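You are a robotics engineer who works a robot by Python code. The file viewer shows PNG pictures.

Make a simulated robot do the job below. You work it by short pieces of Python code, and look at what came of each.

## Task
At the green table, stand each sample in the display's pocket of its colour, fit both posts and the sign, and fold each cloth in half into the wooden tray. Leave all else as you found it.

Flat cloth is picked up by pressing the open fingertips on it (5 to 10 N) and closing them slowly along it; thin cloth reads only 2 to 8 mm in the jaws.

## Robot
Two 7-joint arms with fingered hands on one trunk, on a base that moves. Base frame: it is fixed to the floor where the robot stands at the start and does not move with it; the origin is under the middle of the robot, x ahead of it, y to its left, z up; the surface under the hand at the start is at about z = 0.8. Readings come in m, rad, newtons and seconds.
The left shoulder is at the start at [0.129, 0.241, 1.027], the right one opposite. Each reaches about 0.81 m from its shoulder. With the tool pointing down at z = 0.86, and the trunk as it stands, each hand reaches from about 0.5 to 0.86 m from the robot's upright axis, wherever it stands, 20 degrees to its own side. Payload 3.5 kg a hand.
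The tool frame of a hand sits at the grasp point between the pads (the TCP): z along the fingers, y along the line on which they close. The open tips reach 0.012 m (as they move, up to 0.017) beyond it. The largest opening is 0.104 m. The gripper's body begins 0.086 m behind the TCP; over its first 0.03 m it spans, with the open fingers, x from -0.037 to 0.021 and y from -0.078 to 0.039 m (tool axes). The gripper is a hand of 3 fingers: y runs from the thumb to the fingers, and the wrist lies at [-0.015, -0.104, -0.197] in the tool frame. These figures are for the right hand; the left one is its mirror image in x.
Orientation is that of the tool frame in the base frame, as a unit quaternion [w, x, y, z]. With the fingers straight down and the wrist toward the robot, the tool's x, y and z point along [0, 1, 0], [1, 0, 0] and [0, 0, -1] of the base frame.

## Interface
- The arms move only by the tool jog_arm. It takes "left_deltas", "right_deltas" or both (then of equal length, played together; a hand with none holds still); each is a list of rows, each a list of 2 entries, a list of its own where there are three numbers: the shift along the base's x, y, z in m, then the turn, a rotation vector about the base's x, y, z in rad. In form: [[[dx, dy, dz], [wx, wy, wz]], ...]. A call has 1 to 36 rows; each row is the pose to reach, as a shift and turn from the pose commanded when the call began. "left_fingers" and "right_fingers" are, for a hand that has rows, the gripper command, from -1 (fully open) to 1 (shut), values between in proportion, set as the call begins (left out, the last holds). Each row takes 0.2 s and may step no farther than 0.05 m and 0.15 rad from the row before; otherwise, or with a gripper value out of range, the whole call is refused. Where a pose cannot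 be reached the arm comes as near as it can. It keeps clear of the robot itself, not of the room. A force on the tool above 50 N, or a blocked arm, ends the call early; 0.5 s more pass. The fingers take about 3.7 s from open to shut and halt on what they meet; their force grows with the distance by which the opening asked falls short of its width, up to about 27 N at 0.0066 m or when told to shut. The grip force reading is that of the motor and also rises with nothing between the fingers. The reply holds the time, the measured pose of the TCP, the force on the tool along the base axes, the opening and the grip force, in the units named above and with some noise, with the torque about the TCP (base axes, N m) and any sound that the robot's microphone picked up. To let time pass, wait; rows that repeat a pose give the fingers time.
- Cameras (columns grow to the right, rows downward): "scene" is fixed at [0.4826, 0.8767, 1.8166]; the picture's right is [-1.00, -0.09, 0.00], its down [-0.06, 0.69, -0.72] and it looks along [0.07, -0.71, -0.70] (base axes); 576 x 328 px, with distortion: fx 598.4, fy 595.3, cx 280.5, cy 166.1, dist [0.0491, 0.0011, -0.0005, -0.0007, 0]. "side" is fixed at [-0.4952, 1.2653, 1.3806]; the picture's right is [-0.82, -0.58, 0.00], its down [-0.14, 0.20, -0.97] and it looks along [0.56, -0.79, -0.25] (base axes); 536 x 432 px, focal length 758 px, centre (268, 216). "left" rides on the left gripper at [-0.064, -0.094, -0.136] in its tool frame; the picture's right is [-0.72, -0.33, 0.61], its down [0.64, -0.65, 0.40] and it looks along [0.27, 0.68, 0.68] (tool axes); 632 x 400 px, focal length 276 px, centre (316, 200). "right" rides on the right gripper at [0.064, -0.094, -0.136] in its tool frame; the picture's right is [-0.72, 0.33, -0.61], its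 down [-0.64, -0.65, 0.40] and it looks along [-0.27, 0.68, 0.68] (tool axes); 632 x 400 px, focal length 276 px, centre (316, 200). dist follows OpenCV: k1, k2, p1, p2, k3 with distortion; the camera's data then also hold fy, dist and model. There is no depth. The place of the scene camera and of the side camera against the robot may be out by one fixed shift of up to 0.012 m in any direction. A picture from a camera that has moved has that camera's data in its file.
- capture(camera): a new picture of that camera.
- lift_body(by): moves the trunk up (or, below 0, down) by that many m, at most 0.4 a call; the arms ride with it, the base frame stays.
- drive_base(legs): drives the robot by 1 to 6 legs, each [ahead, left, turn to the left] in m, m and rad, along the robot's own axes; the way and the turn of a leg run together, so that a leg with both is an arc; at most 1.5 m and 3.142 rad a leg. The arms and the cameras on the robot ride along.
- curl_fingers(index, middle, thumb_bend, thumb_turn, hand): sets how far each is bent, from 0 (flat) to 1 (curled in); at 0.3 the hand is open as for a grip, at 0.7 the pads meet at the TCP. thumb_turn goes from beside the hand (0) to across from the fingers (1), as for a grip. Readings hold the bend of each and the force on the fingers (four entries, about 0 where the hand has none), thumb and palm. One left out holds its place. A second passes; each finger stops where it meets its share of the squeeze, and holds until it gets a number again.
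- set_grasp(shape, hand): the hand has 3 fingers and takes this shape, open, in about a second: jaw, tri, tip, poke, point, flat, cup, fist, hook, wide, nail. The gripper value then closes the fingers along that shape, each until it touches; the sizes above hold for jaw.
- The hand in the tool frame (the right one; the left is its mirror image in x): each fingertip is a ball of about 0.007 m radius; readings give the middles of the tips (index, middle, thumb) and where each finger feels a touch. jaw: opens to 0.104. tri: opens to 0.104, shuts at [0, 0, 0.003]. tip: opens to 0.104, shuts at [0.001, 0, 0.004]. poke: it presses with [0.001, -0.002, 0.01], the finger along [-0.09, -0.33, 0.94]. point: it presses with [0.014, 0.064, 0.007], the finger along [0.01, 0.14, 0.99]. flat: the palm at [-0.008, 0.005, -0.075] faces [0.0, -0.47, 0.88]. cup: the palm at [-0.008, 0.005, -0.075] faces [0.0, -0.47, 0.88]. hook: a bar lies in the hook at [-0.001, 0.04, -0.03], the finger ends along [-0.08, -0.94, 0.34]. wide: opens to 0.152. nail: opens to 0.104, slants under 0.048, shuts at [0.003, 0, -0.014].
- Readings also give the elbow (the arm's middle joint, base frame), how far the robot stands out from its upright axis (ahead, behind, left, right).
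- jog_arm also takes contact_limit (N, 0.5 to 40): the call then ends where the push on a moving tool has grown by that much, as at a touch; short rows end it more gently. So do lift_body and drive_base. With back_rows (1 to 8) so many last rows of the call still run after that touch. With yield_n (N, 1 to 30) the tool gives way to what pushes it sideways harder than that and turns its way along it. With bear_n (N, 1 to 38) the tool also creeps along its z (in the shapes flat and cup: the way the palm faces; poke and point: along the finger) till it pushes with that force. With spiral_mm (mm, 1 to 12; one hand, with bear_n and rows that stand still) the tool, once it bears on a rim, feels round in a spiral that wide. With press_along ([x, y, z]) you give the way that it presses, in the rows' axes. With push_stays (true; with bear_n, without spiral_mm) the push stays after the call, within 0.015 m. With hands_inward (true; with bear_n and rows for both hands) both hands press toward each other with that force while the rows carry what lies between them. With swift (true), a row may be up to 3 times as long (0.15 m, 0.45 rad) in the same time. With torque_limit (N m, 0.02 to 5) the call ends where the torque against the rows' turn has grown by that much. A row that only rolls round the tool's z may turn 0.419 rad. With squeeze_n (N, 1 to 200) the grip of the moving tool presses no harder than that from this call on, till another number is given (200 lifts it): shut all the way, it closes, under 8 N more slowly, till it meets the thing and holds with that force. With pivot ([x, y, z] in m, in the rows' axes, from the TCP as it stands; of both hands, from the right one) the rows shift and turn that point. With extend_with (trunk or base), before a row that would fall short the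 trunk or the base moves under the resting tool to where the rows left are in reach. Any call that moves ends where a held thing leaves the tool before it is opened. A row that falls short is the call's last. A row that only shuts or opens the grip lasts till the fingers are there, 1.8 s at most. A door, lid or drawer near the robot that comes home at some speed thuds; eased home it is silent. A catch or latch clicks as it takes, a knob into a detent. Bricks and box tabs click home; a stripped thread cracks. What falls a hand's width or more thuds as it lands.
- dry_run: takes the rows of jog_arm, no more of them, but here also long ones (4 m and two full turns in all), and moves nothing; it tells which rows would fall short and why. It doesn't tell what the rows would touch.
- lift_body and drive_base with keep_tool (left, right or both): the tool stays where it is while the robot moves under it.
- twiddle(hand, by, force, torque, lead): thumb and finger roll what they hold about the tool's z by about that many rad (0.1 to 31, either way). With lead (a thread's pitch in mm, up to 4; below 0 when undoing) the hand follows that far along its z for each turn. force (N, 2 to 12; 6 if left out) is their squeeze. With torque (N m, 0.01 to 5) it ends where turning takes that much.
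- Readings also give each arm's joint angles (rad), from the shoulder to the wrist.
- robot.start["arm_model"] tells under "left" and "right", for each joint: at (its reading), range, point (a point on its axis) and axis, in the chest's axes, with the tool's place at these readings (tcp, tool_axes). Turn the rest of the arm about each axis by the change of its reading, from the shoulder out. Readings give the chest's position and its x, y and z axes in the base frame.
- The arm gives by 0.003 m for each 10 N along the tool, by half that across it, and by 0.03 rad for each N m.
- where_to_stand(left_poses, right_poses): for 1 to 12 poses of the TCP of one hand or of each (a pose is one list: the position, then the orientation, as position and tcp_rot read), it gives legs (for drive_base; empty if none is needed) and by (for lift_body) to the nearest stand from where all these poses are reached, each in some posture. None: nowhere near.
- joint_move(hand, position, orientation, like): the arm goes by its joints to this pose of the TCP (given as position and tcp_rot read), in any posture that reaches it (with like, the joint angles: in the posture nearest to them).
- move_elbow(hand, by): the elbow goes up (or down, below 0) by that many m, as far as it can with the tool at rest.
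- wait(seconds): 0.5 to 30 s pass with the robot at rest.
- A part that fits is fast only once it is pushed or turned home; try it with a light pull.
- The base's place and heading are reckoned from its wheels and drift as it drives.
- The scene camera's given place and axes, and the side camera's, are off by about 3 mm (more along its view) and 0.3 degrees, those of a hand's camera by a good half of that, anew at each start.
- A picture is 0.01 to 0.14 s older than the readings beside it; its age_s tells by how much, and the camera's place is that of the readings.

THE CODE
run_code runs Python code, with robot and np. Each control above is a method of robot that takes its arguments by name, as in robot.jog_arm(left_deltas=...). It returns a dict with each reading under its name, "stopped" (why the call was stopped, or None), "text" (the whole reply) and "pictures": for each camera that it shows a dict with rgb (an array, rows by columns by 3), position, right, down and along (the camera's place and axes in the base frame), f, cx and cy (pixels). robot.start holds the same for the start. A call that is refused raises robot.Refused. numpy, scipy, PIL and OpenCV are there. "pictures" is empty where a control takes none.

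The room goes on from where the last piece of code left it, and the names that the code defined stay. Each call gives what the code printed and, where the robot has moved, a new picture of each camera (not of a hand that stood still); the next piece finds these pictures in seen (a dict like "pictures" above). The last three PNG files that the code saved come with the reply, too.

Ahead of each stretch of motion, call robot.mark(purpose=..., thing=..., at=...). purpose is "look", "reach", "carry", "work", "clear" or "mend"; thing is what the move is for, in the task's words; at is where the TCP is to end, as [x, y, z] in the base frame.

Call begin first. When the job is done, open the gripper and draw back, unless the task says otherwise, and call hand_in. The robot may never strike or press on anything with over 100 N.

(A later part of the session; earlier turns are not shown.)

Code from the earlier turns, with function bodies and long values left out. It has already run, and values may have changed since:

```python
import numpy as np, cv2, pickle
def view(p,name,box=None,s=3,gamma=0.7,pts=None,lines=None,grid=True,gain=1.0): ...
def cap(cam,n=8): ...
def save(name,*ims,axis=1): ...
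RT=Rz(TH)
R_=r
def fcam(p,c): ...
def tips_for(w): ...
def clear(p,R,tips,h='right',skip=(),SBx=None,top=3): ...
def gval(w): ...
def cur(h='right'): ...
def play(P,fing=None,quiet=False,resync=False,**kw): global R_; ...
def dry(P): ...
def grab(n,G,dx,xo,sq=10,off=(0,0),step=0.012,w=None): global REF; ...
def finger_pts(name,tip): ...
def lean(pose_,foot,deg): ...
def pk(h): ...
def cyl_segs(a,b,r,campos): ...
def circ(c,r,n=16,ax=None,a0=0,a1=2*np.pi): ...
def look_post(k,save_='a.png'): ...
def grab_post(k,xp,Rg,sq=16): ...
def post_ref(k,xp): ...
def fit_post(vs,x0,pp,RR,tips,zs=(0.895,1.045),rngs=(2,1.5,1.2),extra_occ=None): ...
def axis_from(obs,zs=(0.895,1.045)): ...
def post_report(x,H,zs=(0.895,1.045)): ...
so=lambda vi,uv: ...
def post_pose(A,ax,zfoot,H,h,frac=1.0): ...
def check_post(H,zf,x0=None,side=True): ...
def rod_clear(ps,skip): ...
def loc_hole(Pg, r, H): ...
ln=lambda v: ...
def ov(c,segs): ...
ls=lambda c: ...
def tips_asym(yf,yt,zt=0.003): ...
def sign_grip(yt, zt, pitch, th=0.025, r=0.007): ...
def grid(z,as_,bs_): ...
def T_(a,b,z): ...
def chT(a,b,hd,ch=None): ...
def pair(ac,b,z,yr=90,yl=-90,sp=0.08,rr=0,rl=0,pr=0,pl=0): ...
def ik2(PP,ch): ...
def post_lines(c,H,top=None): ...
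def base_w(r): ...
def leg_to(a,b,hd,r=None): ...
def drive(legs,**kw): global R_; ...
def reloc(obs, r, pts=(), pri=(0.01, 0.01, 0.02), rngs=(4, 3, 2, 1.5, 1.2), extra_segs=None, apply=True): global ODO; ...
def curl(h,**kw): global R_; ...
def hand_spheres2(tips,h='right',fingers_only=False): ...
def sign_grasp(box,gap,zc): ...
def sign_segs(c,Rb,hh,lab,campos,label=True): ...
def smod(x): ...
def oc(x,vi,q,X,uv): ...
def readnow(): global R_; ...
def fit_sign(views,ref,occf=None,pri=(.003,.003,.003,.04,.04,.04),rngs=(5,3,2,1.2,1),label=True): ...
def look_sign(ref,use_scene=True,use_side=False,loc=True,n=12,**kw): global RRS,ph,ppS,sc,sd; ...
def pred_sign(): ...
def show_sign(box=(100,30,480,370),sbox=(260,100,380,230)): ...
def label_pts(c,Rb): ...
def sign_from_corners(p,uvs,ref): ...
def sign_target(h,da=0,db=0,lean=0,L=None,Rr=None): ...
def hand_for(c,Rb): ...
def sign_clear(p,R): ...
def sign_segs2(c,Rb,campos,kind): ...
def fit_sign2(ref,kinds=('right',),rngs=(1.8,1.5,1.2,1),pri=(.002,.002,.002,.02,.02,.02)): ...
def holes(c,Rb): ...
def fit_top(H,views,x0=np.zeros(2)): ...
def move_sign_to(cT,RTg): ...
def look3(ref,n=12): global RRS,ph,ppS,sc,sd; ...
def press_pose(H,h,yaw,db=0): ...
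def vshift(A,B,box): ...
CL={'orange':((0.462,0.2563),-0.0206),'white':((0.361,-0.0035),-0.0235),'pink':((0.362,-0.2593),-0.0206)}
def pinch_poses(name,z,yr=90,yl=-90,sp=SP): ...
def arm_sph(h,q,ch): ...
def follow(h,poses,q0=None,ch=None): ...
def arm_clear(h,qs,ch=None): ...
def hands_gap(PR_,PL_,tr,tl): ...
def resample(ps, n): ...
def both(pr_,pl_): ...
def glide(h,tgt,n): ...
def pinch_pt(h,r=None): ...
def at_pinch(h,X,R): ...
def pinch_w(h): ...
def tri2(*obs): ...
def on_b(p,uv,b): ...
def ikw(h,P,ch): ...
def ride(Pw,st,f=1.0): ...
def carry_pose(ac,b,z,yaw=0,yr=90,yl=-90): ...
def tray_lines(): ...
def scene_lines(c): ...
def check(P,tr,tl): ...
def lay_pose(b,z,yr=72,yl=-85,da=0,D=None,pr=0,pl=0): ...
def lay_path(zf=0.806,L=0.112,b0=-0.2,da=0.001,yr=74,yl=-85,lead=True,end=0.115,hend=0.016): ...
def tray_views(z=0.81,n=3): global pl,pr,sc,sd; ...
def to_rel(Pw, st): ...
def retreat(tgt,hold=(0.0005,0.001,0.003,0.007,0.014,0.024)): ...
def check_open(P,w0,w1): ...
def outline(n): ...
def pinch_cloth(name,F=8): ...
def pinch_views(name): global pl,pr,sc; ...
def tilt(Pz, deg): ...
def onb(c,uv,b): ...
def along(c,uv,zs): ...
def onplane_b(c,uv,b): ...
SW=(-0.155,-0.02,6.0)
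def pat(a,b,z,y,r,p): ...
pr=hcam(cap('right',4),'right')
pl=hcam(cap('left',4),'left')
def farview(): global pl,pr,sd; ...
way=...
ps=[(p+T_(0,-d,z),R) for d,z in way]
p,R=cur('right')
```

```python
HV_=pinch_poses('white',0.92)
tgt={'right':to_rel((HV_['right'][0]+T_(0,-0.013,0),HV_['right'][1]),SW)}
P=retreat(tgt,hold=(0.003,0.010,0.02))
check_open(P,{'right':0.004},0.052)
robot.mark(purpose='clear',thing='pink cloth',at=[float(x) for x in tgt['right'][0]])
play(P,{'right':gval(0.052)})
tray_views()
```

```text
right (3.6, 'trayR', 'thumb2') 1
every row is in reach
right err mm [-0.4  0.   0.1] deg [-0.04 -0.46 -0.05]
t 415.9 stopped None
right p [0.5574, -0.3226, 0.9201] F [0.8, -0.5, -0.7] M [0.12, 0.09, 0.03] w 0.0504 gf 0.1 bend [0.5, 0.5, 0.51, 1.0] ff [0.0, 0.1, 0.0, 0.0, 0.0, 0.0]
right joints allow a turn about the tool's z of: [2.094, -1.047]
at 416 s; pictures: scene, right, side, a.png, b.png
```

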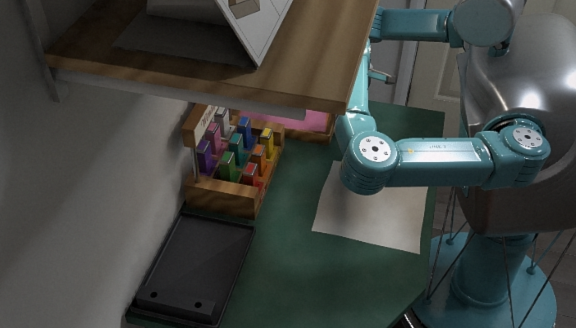

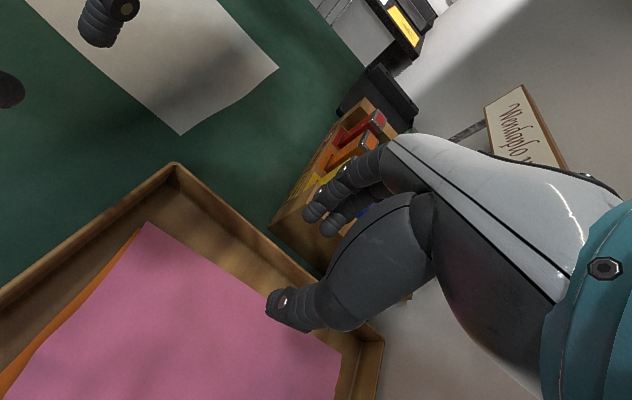

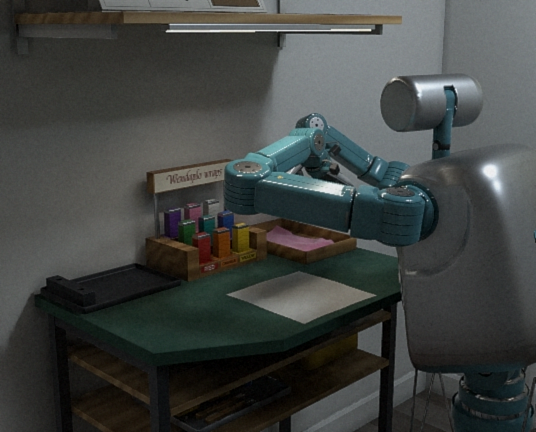

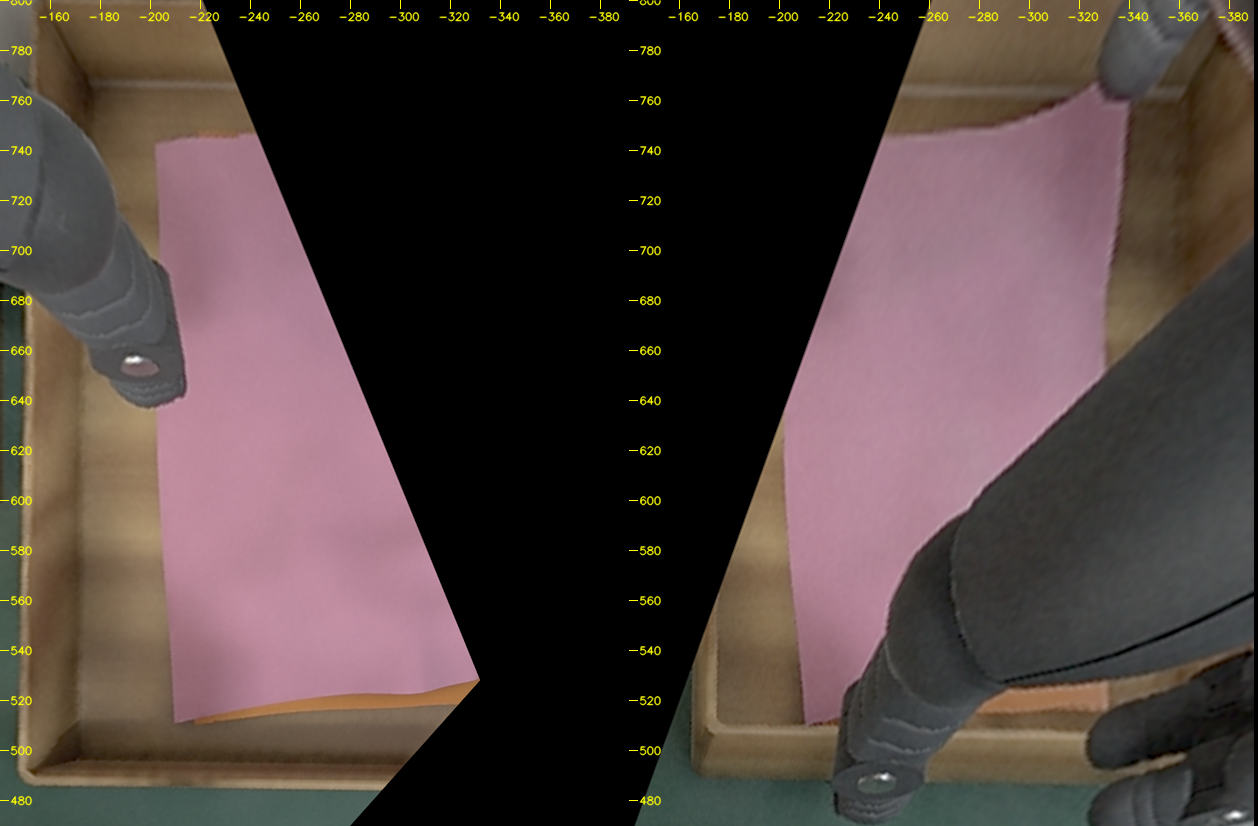

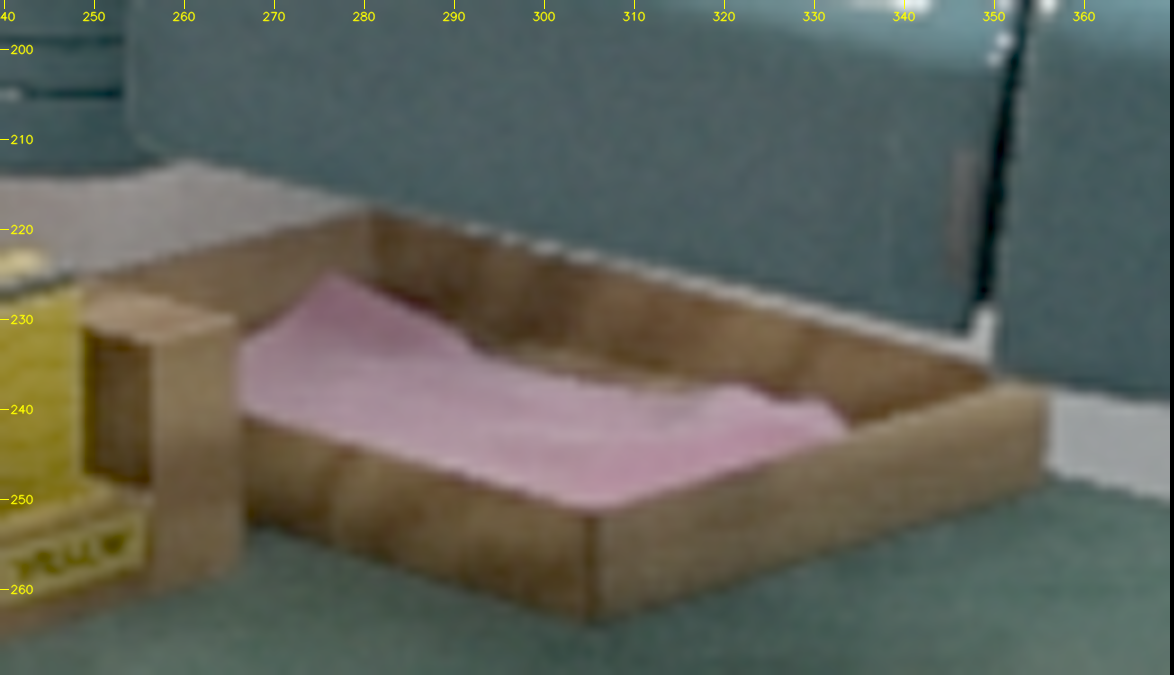

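```python
robot.mark(purpose='reach',thing='white cloth',at=[float(x) for x in HV_['right'][0]])
drive([leg_to(*SW)])
print({h:(cur(h)[0]@RT).round(4) for h in('right','left')})
pinch_views('white')
```

```text
t 418.0 stopped None
left p [0.2699, -0.0713, 0.92] F [-0.4, -0.7, 0.3] M [0.12, -0.06, 0.01] w 0.042 gf 0.1 bend [0.54, 0.53, 0.54, 1.0] ff [0.0, 0.1, 0.0, 0.0, 0.1, 0.1]
right p [0.4346, -0.1044, 0.9201] F [0.0, 0.9, 0.1] M [-0.12, -0.01, 0.02] w 0.0504 gf 0.0 bend [0.5, 0.5, 0.51, 1.0] ff [0.0, 0.0, 0.0, 0.0, 0.0, 0.0]
base (a,b,hd) [-0.1512 -0.021   0.    ] 5.85
{'right': array([ 0.4431, -0.0194,  0.9201]), 'left': array([ 0.2752, -0.0152,  0.92  ])}
at 418 s; pictures: scene, right, left, side, a.png, b.png
```

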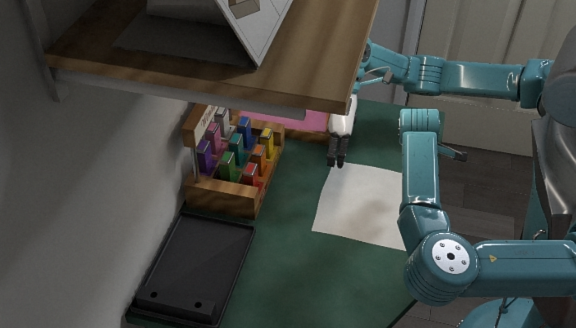

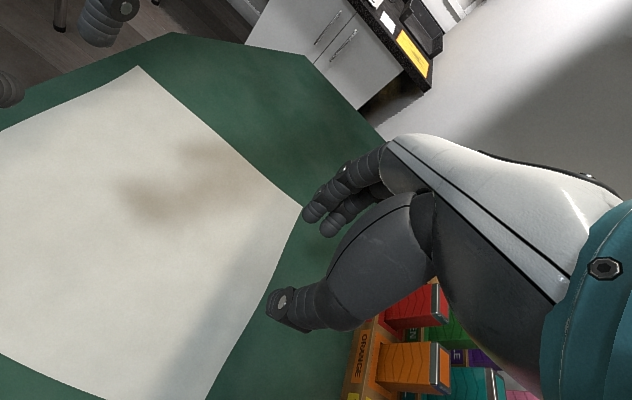

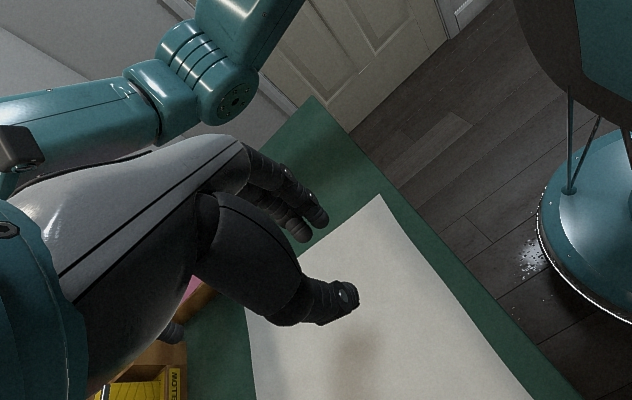

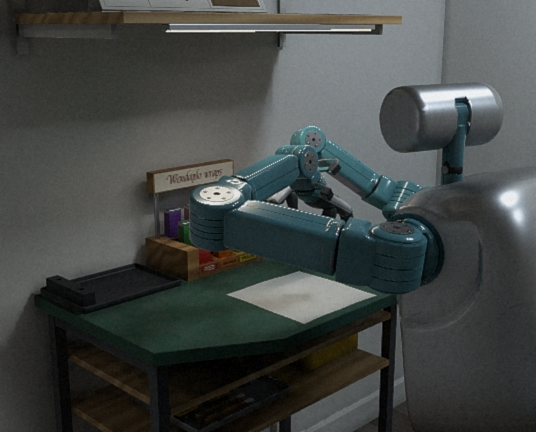

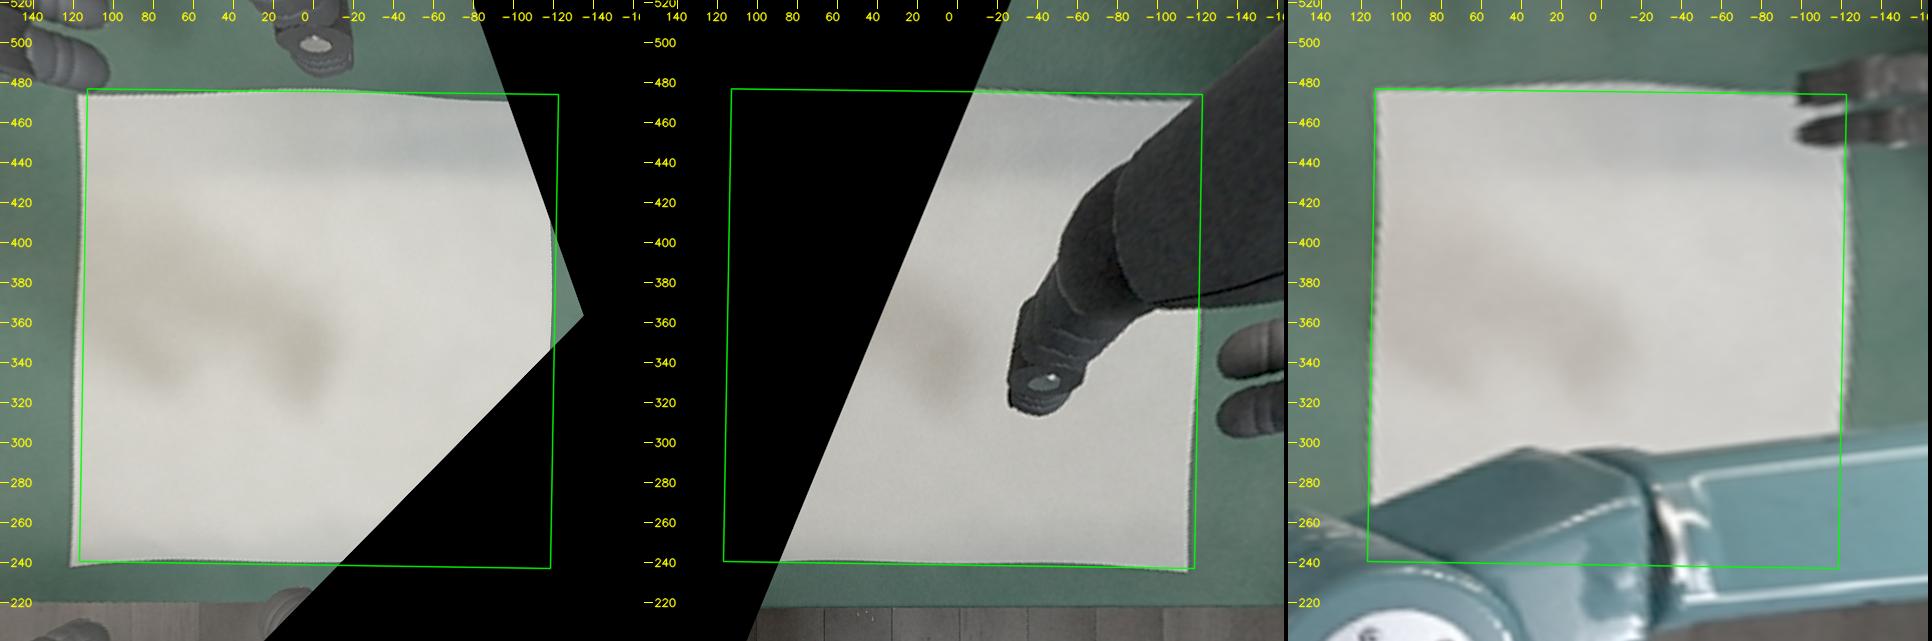

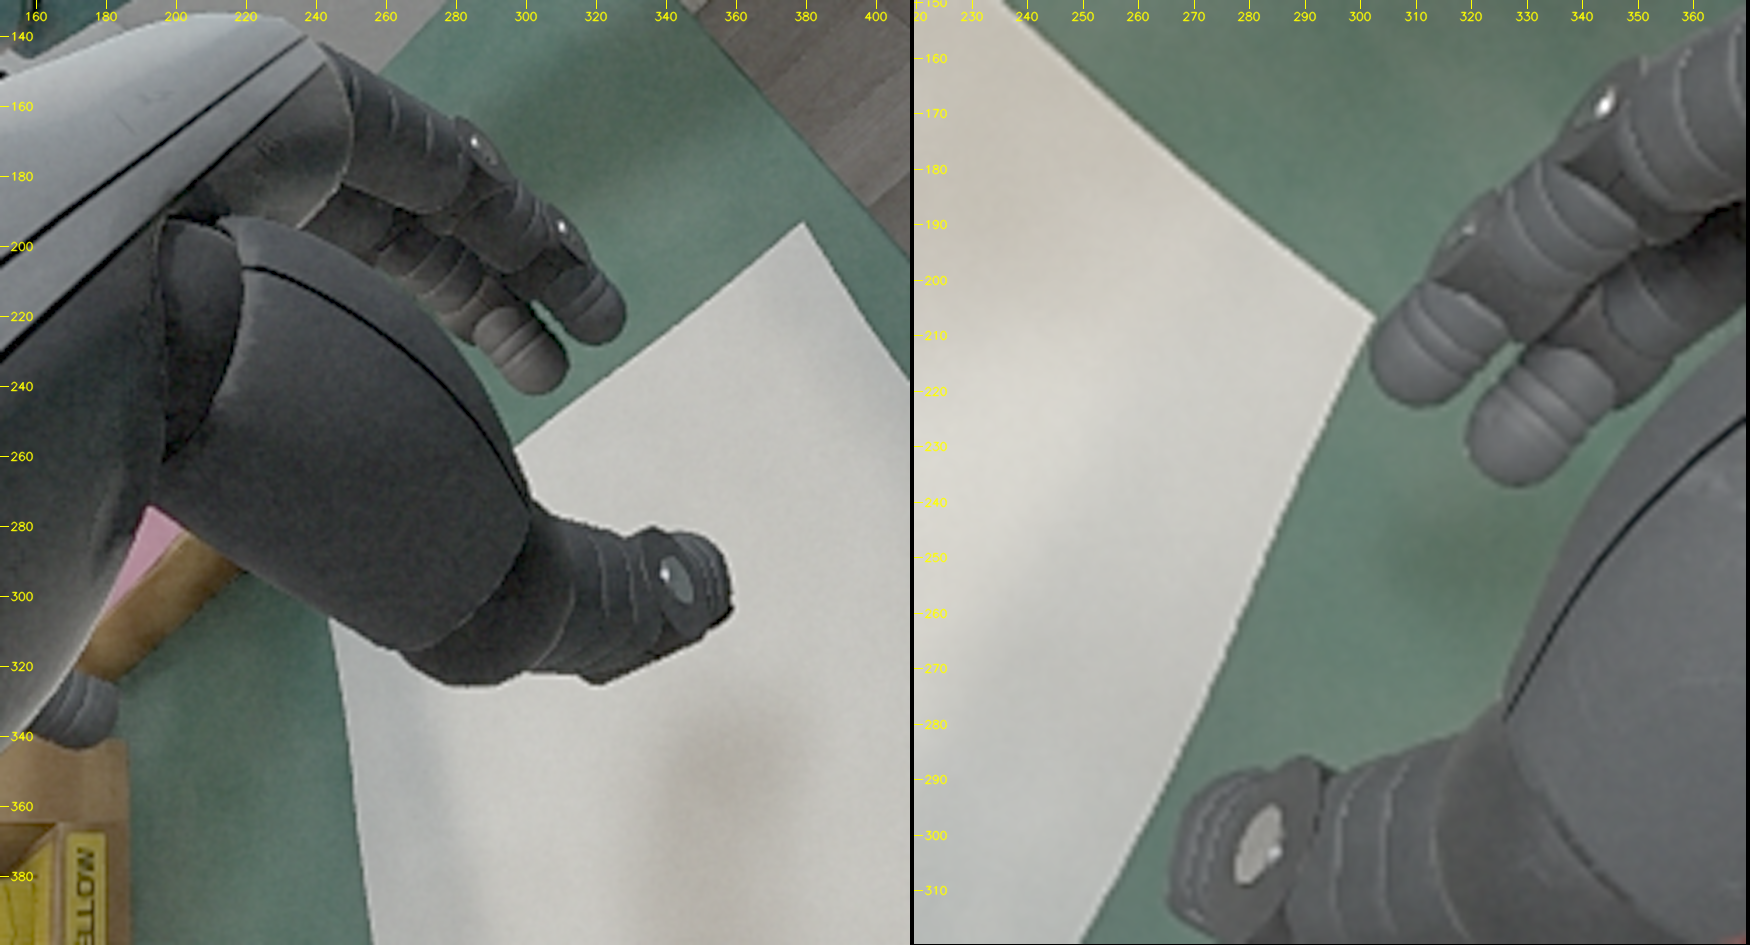

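```python
CL['white']=((0.358,0.0005),-0.02)
D_=pinch_poses('white',0.817)
D_['right']=(D_['right'][0]+[0,0,0.022],D_['right'][1])
P={h:glide(h,D_[h],9) for h in D_}
print(dry(P))
robot.mark(purpose='reach',thing='white cloth',at=[float(x) for x in D_['left'][0]])
play(P,{'left':gval(0.052)})
robot.mark(purpose='work',thing='white cloth',at=[float(x) for x in D_['left'][0]-[0,0,0.005]])
play({'left':[cur('left')]*5},bear_n=7)
play({'left':[cur('left')]*10},{'left':1},bear_n=7,squeeze_n=15)
pinch_views('white')
```

```text
every row is in reach
right err mm [-0.2  0.  -0.2] deg [-0.02 -0.23 -0.07]
left err mm [-0.6  0.4  0.2] deg [ 0.11 -0.01 -0.18]
t 420.3 stopped None
right p [0.4354, -0.0856, 0.8388] F [-0.1, -0.3, -0.1] M [0.02, -0.04, -0.01] w 0.0504 gf 0.0 bend [0.5, 0.5, 0.51, 1.0] ff [0.0, 0.0, 0.0, 0.0, 0.0, 0.1]
left p [0.2699, -0.0537, 0.8172] F [-0.3, -1.0, 0.9] M [0.19, -0.05, -0.02] w 0.0504 gf 0.0 bend [0.5, 0.5, 0.51, 1.0] ff [0.1, 0.0, 0.0, 0.0, 0.0, 0.0]
left joints allow a turn about the tool's z of: [2.094, -2.793] | right joints allow a turn about the tool's z of: [1.396, -1.047]
left err mm [-0.4 -0.3 -4.5] deg [-0.25 -0.21 -0.18]
t 421.5 stopped None
left p [0.2701, -0.0544, 0.8125] F [-0.6, -0.9, 6.7] M [-0.05, -0.12, 0.03] w 0.0504 gf 0.1 bend [0.5, 0.5, 0.51, 1.0] ff [0.0, 0.0, 0.0, 0.0, 0.1, 0.0]
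left joints allow a turn about the tool's z of: [1.92, -2.793]
left err mm [-0.1 -0.1 -1.2] deg [-0.09  0.24 -0.  ]
t 426.3 stopped None
left p [0.27, -0.0545, 0.8113] F [-0.1, 0.3, 7.8] M [0.09, 0.03, -0.03] w 0.0021 gf 14.9 bend [0.63, 0.73, 0.71, 1.0] ff [0.0, 0.1, 0.0, 0.1, 0.0, 0.0]
left joints allow a turn about the tool's z of: [1.92, -2.793]
at 426 s; pictures: scene, right, left, side, a.png, b.png
```

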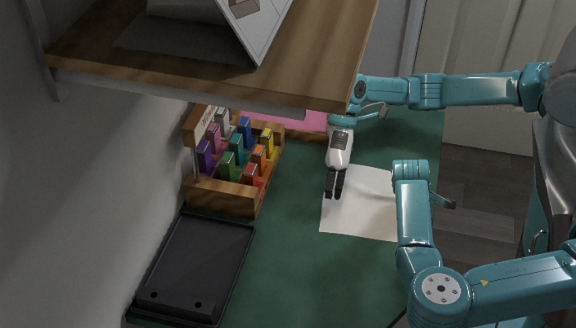

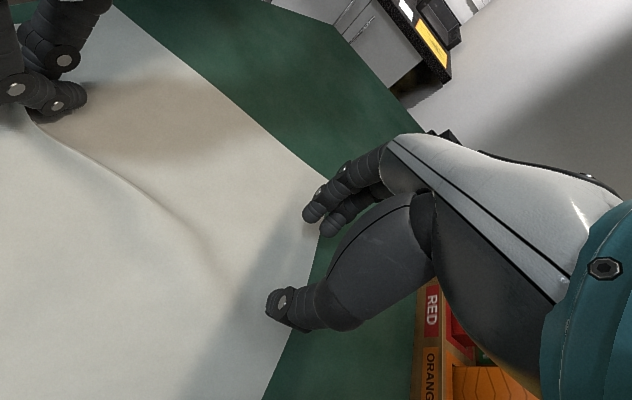

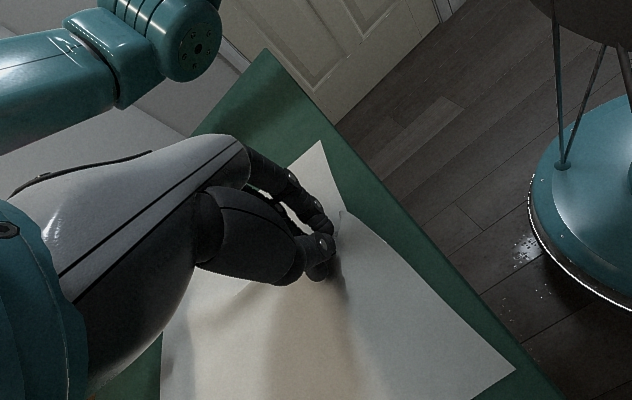

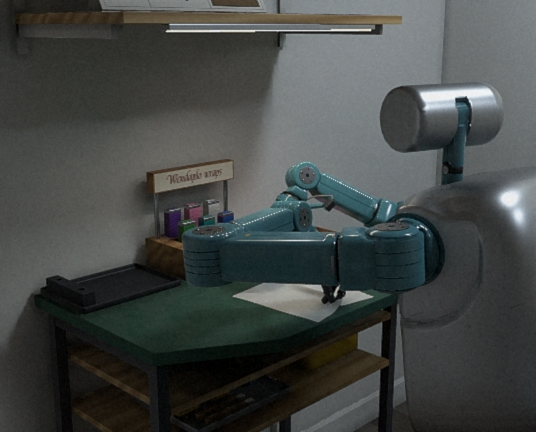

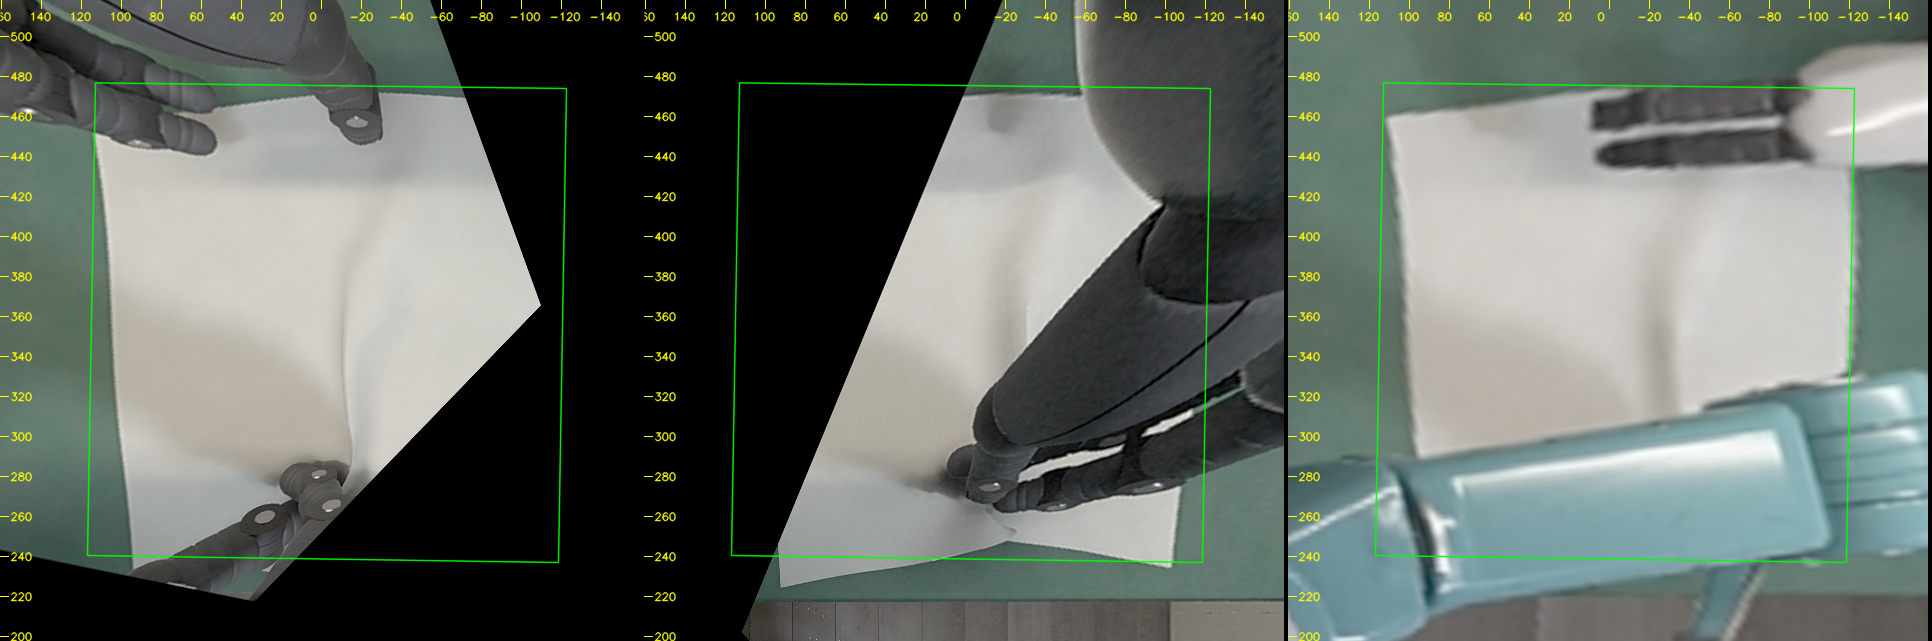

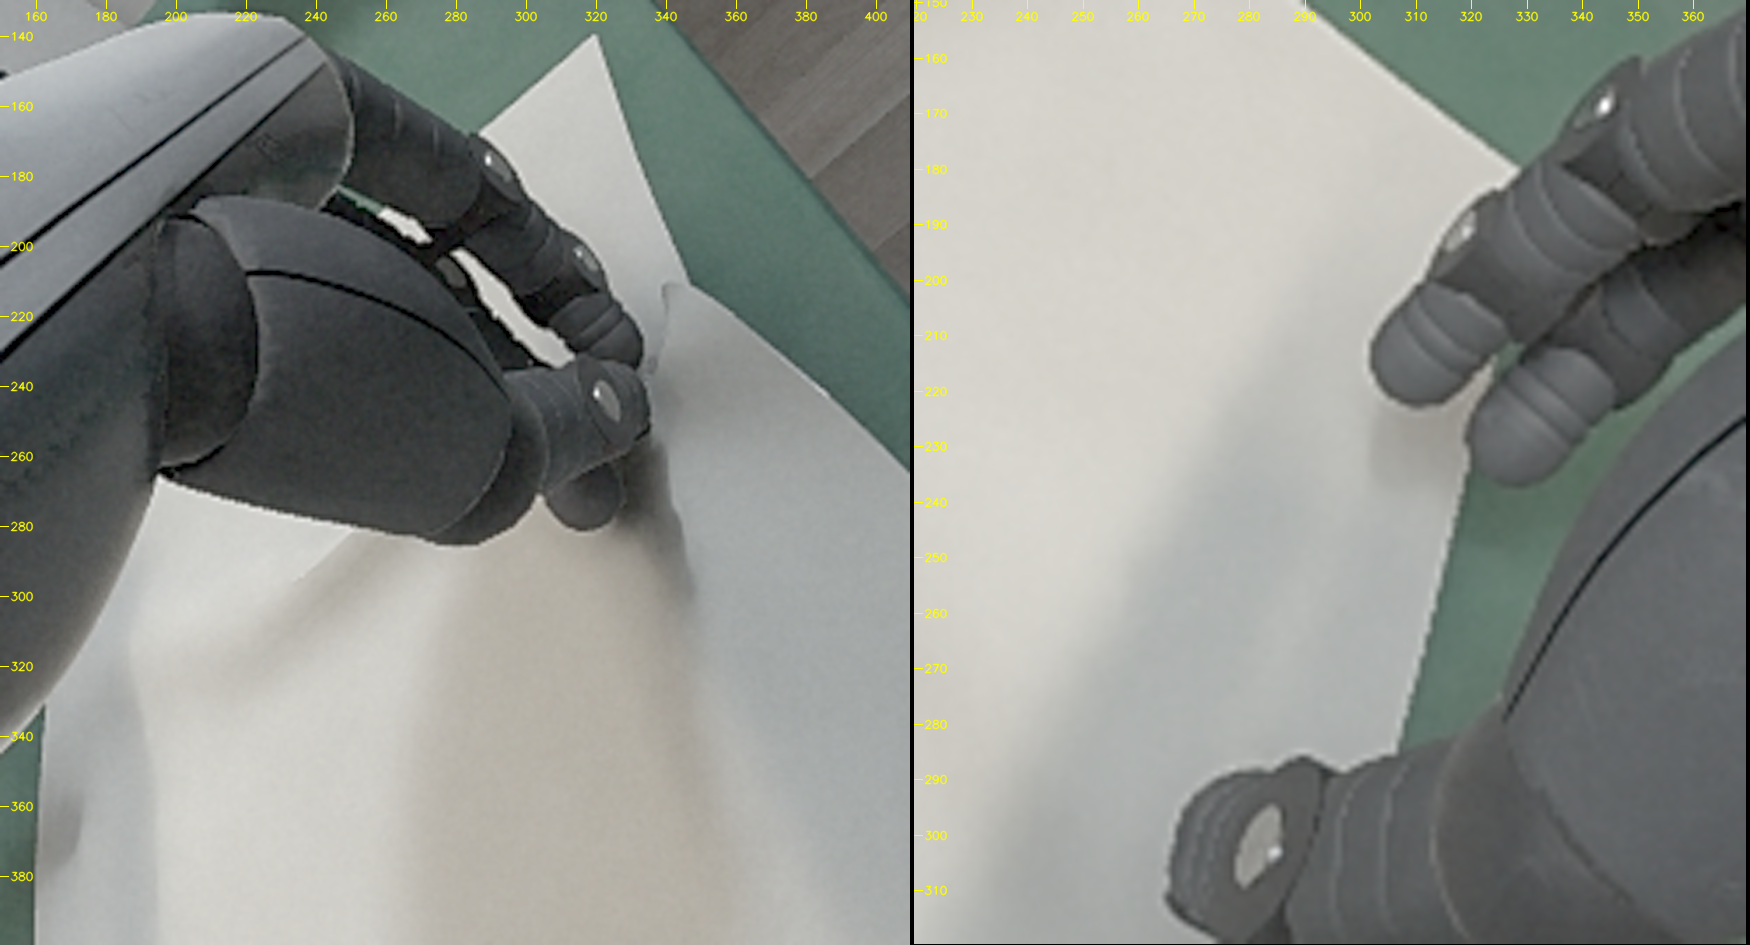

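```python
p,R=cur('left')
robot.mark(purpose='carry',thing='white cloth',at=[float(x) for x in p+[0,0,0.025]])
play({'left':[(p+[0,0,z],R) for z in (0.002,0.007,0.013,0.019,0.024,0.027)]},resync=True)
print(R_['left_fingertips'])
pinch_views('white')
```

```text
left err mm [-0.3  1.1 -2.3] deg [ 0.46 -0.04  0.  ]
t 428.0 stopped None
left p [0.2697, -0.0534, 0.836] F [-0.2, -0.8, 0.5] M [0.13, -0.06, -0.01] w 0.0018 gf 15.0 bend [0.63, 0.73, 0.71, 1.0] ff [0.0, 0.1, 0.0, 0.0, 0.0, 0.0]
left joints allow a turn about the tool's z of: [2.967, -3.316]
[[-0.0057, 0.0181, 0.0034], [0.0099, -0.0048, 0.0015], [-0.0023, 0.0045, -0.0012]]
at 428 s; pictures: scene, left, side, a.png, b.png
```

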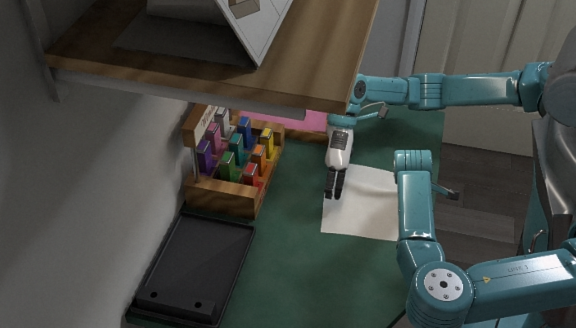

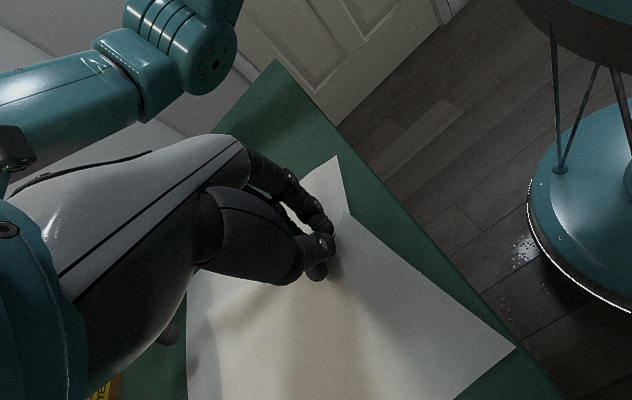

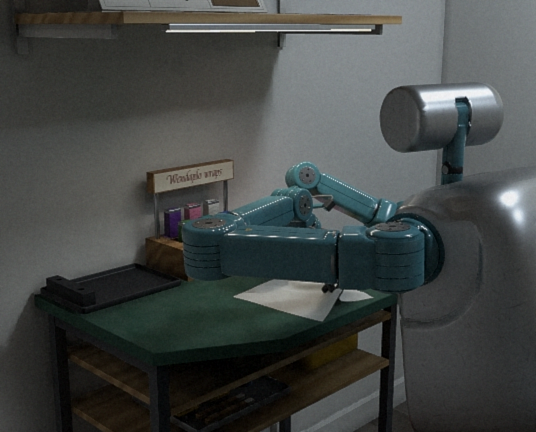

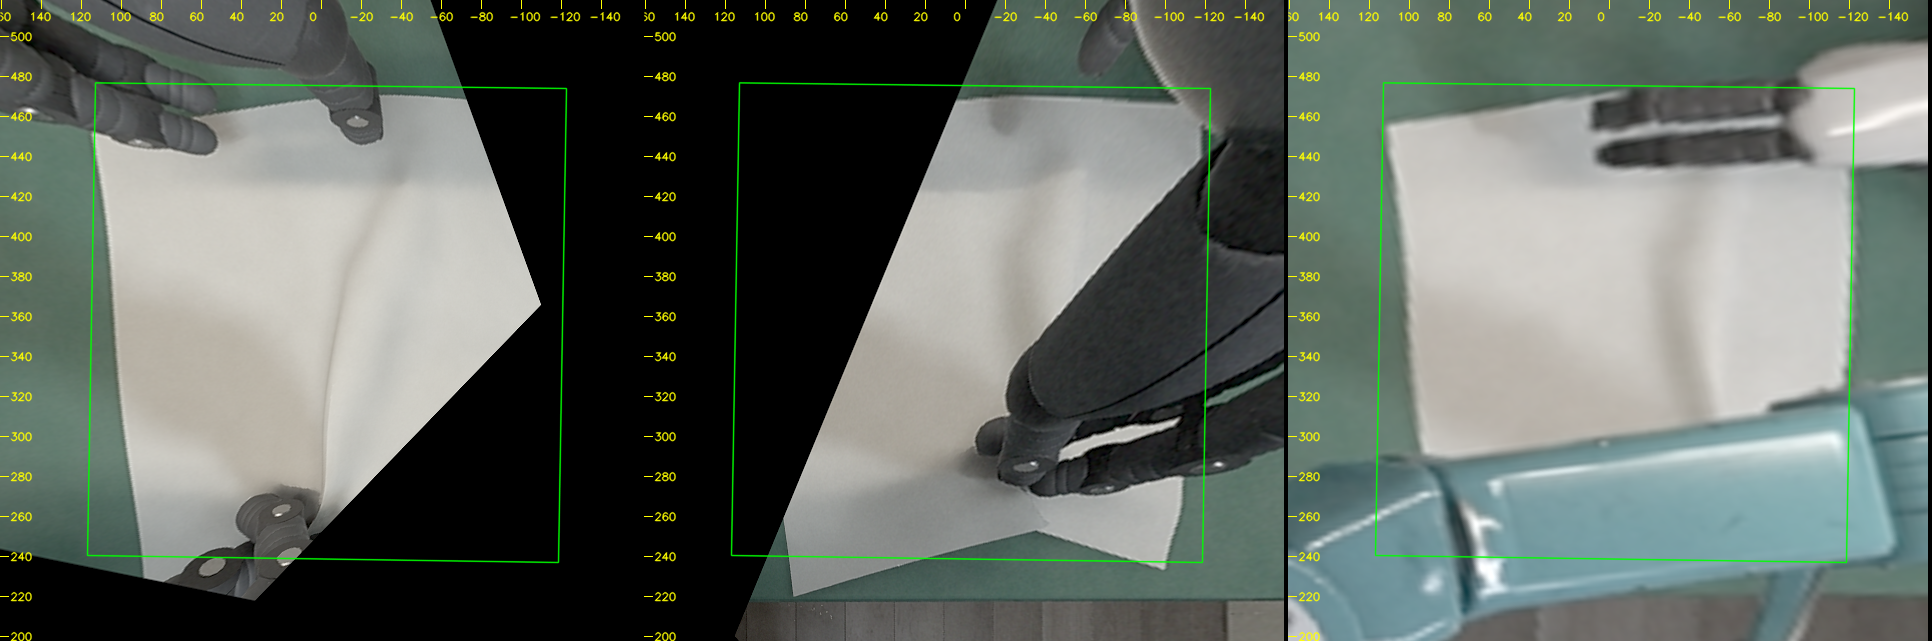

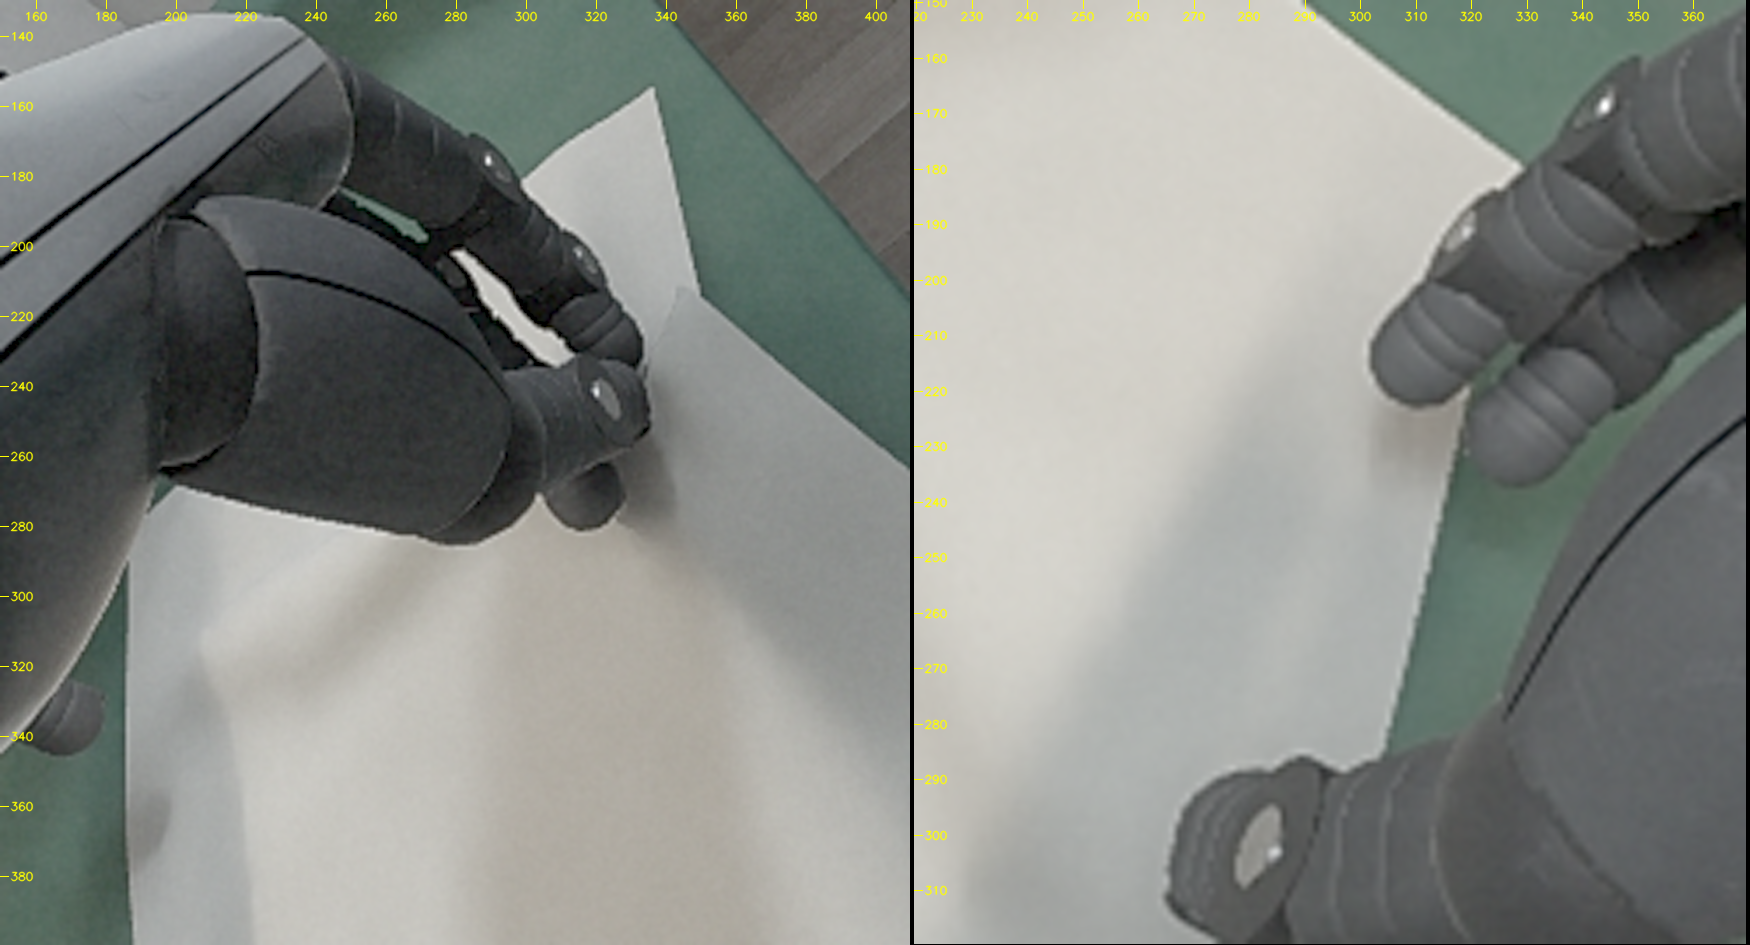

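```python
p,R=cur('left')
tg=(p+T_(0,0.004,0.036),R)
robot.mark(purpose='carry',thing='white cloth',at=[float(x) for x in tg[0]])
play({'left':glide('left',tg,6)})
pinch_views('white')
sd=fcam(cap('side',3),'side')
save('b.png',view(pl,None,(150,130,560,400),s=2.6,gamma=0.7),view(pr,None,(0,0,340,400),s=2.2,gamma=0.9))
save('c.png',view(sd,None,(225,255,385,330),s=9,gamma=0.7))
```

```text
left err mm [0.5 0.2 0. ] deg [ 0. -0.  0.]
t 429.4 stopped None
left p [0.2709, -0.0493, 0.872] F [-0.3, -0.1, 0.0] M [0.0, -0.04, -0.01] w 0.0018 gf 14.4 bend [0.63, 0.73, 0.71, 1.0] ff [0.0, 0.0, 0.0, 0.0, 0.0, 0.0]
left joints allow a turn about the tool's z of: [2.793, -3.491]
at 429 s; pictures: scene, left, side, a.png, b.png, c.png
```

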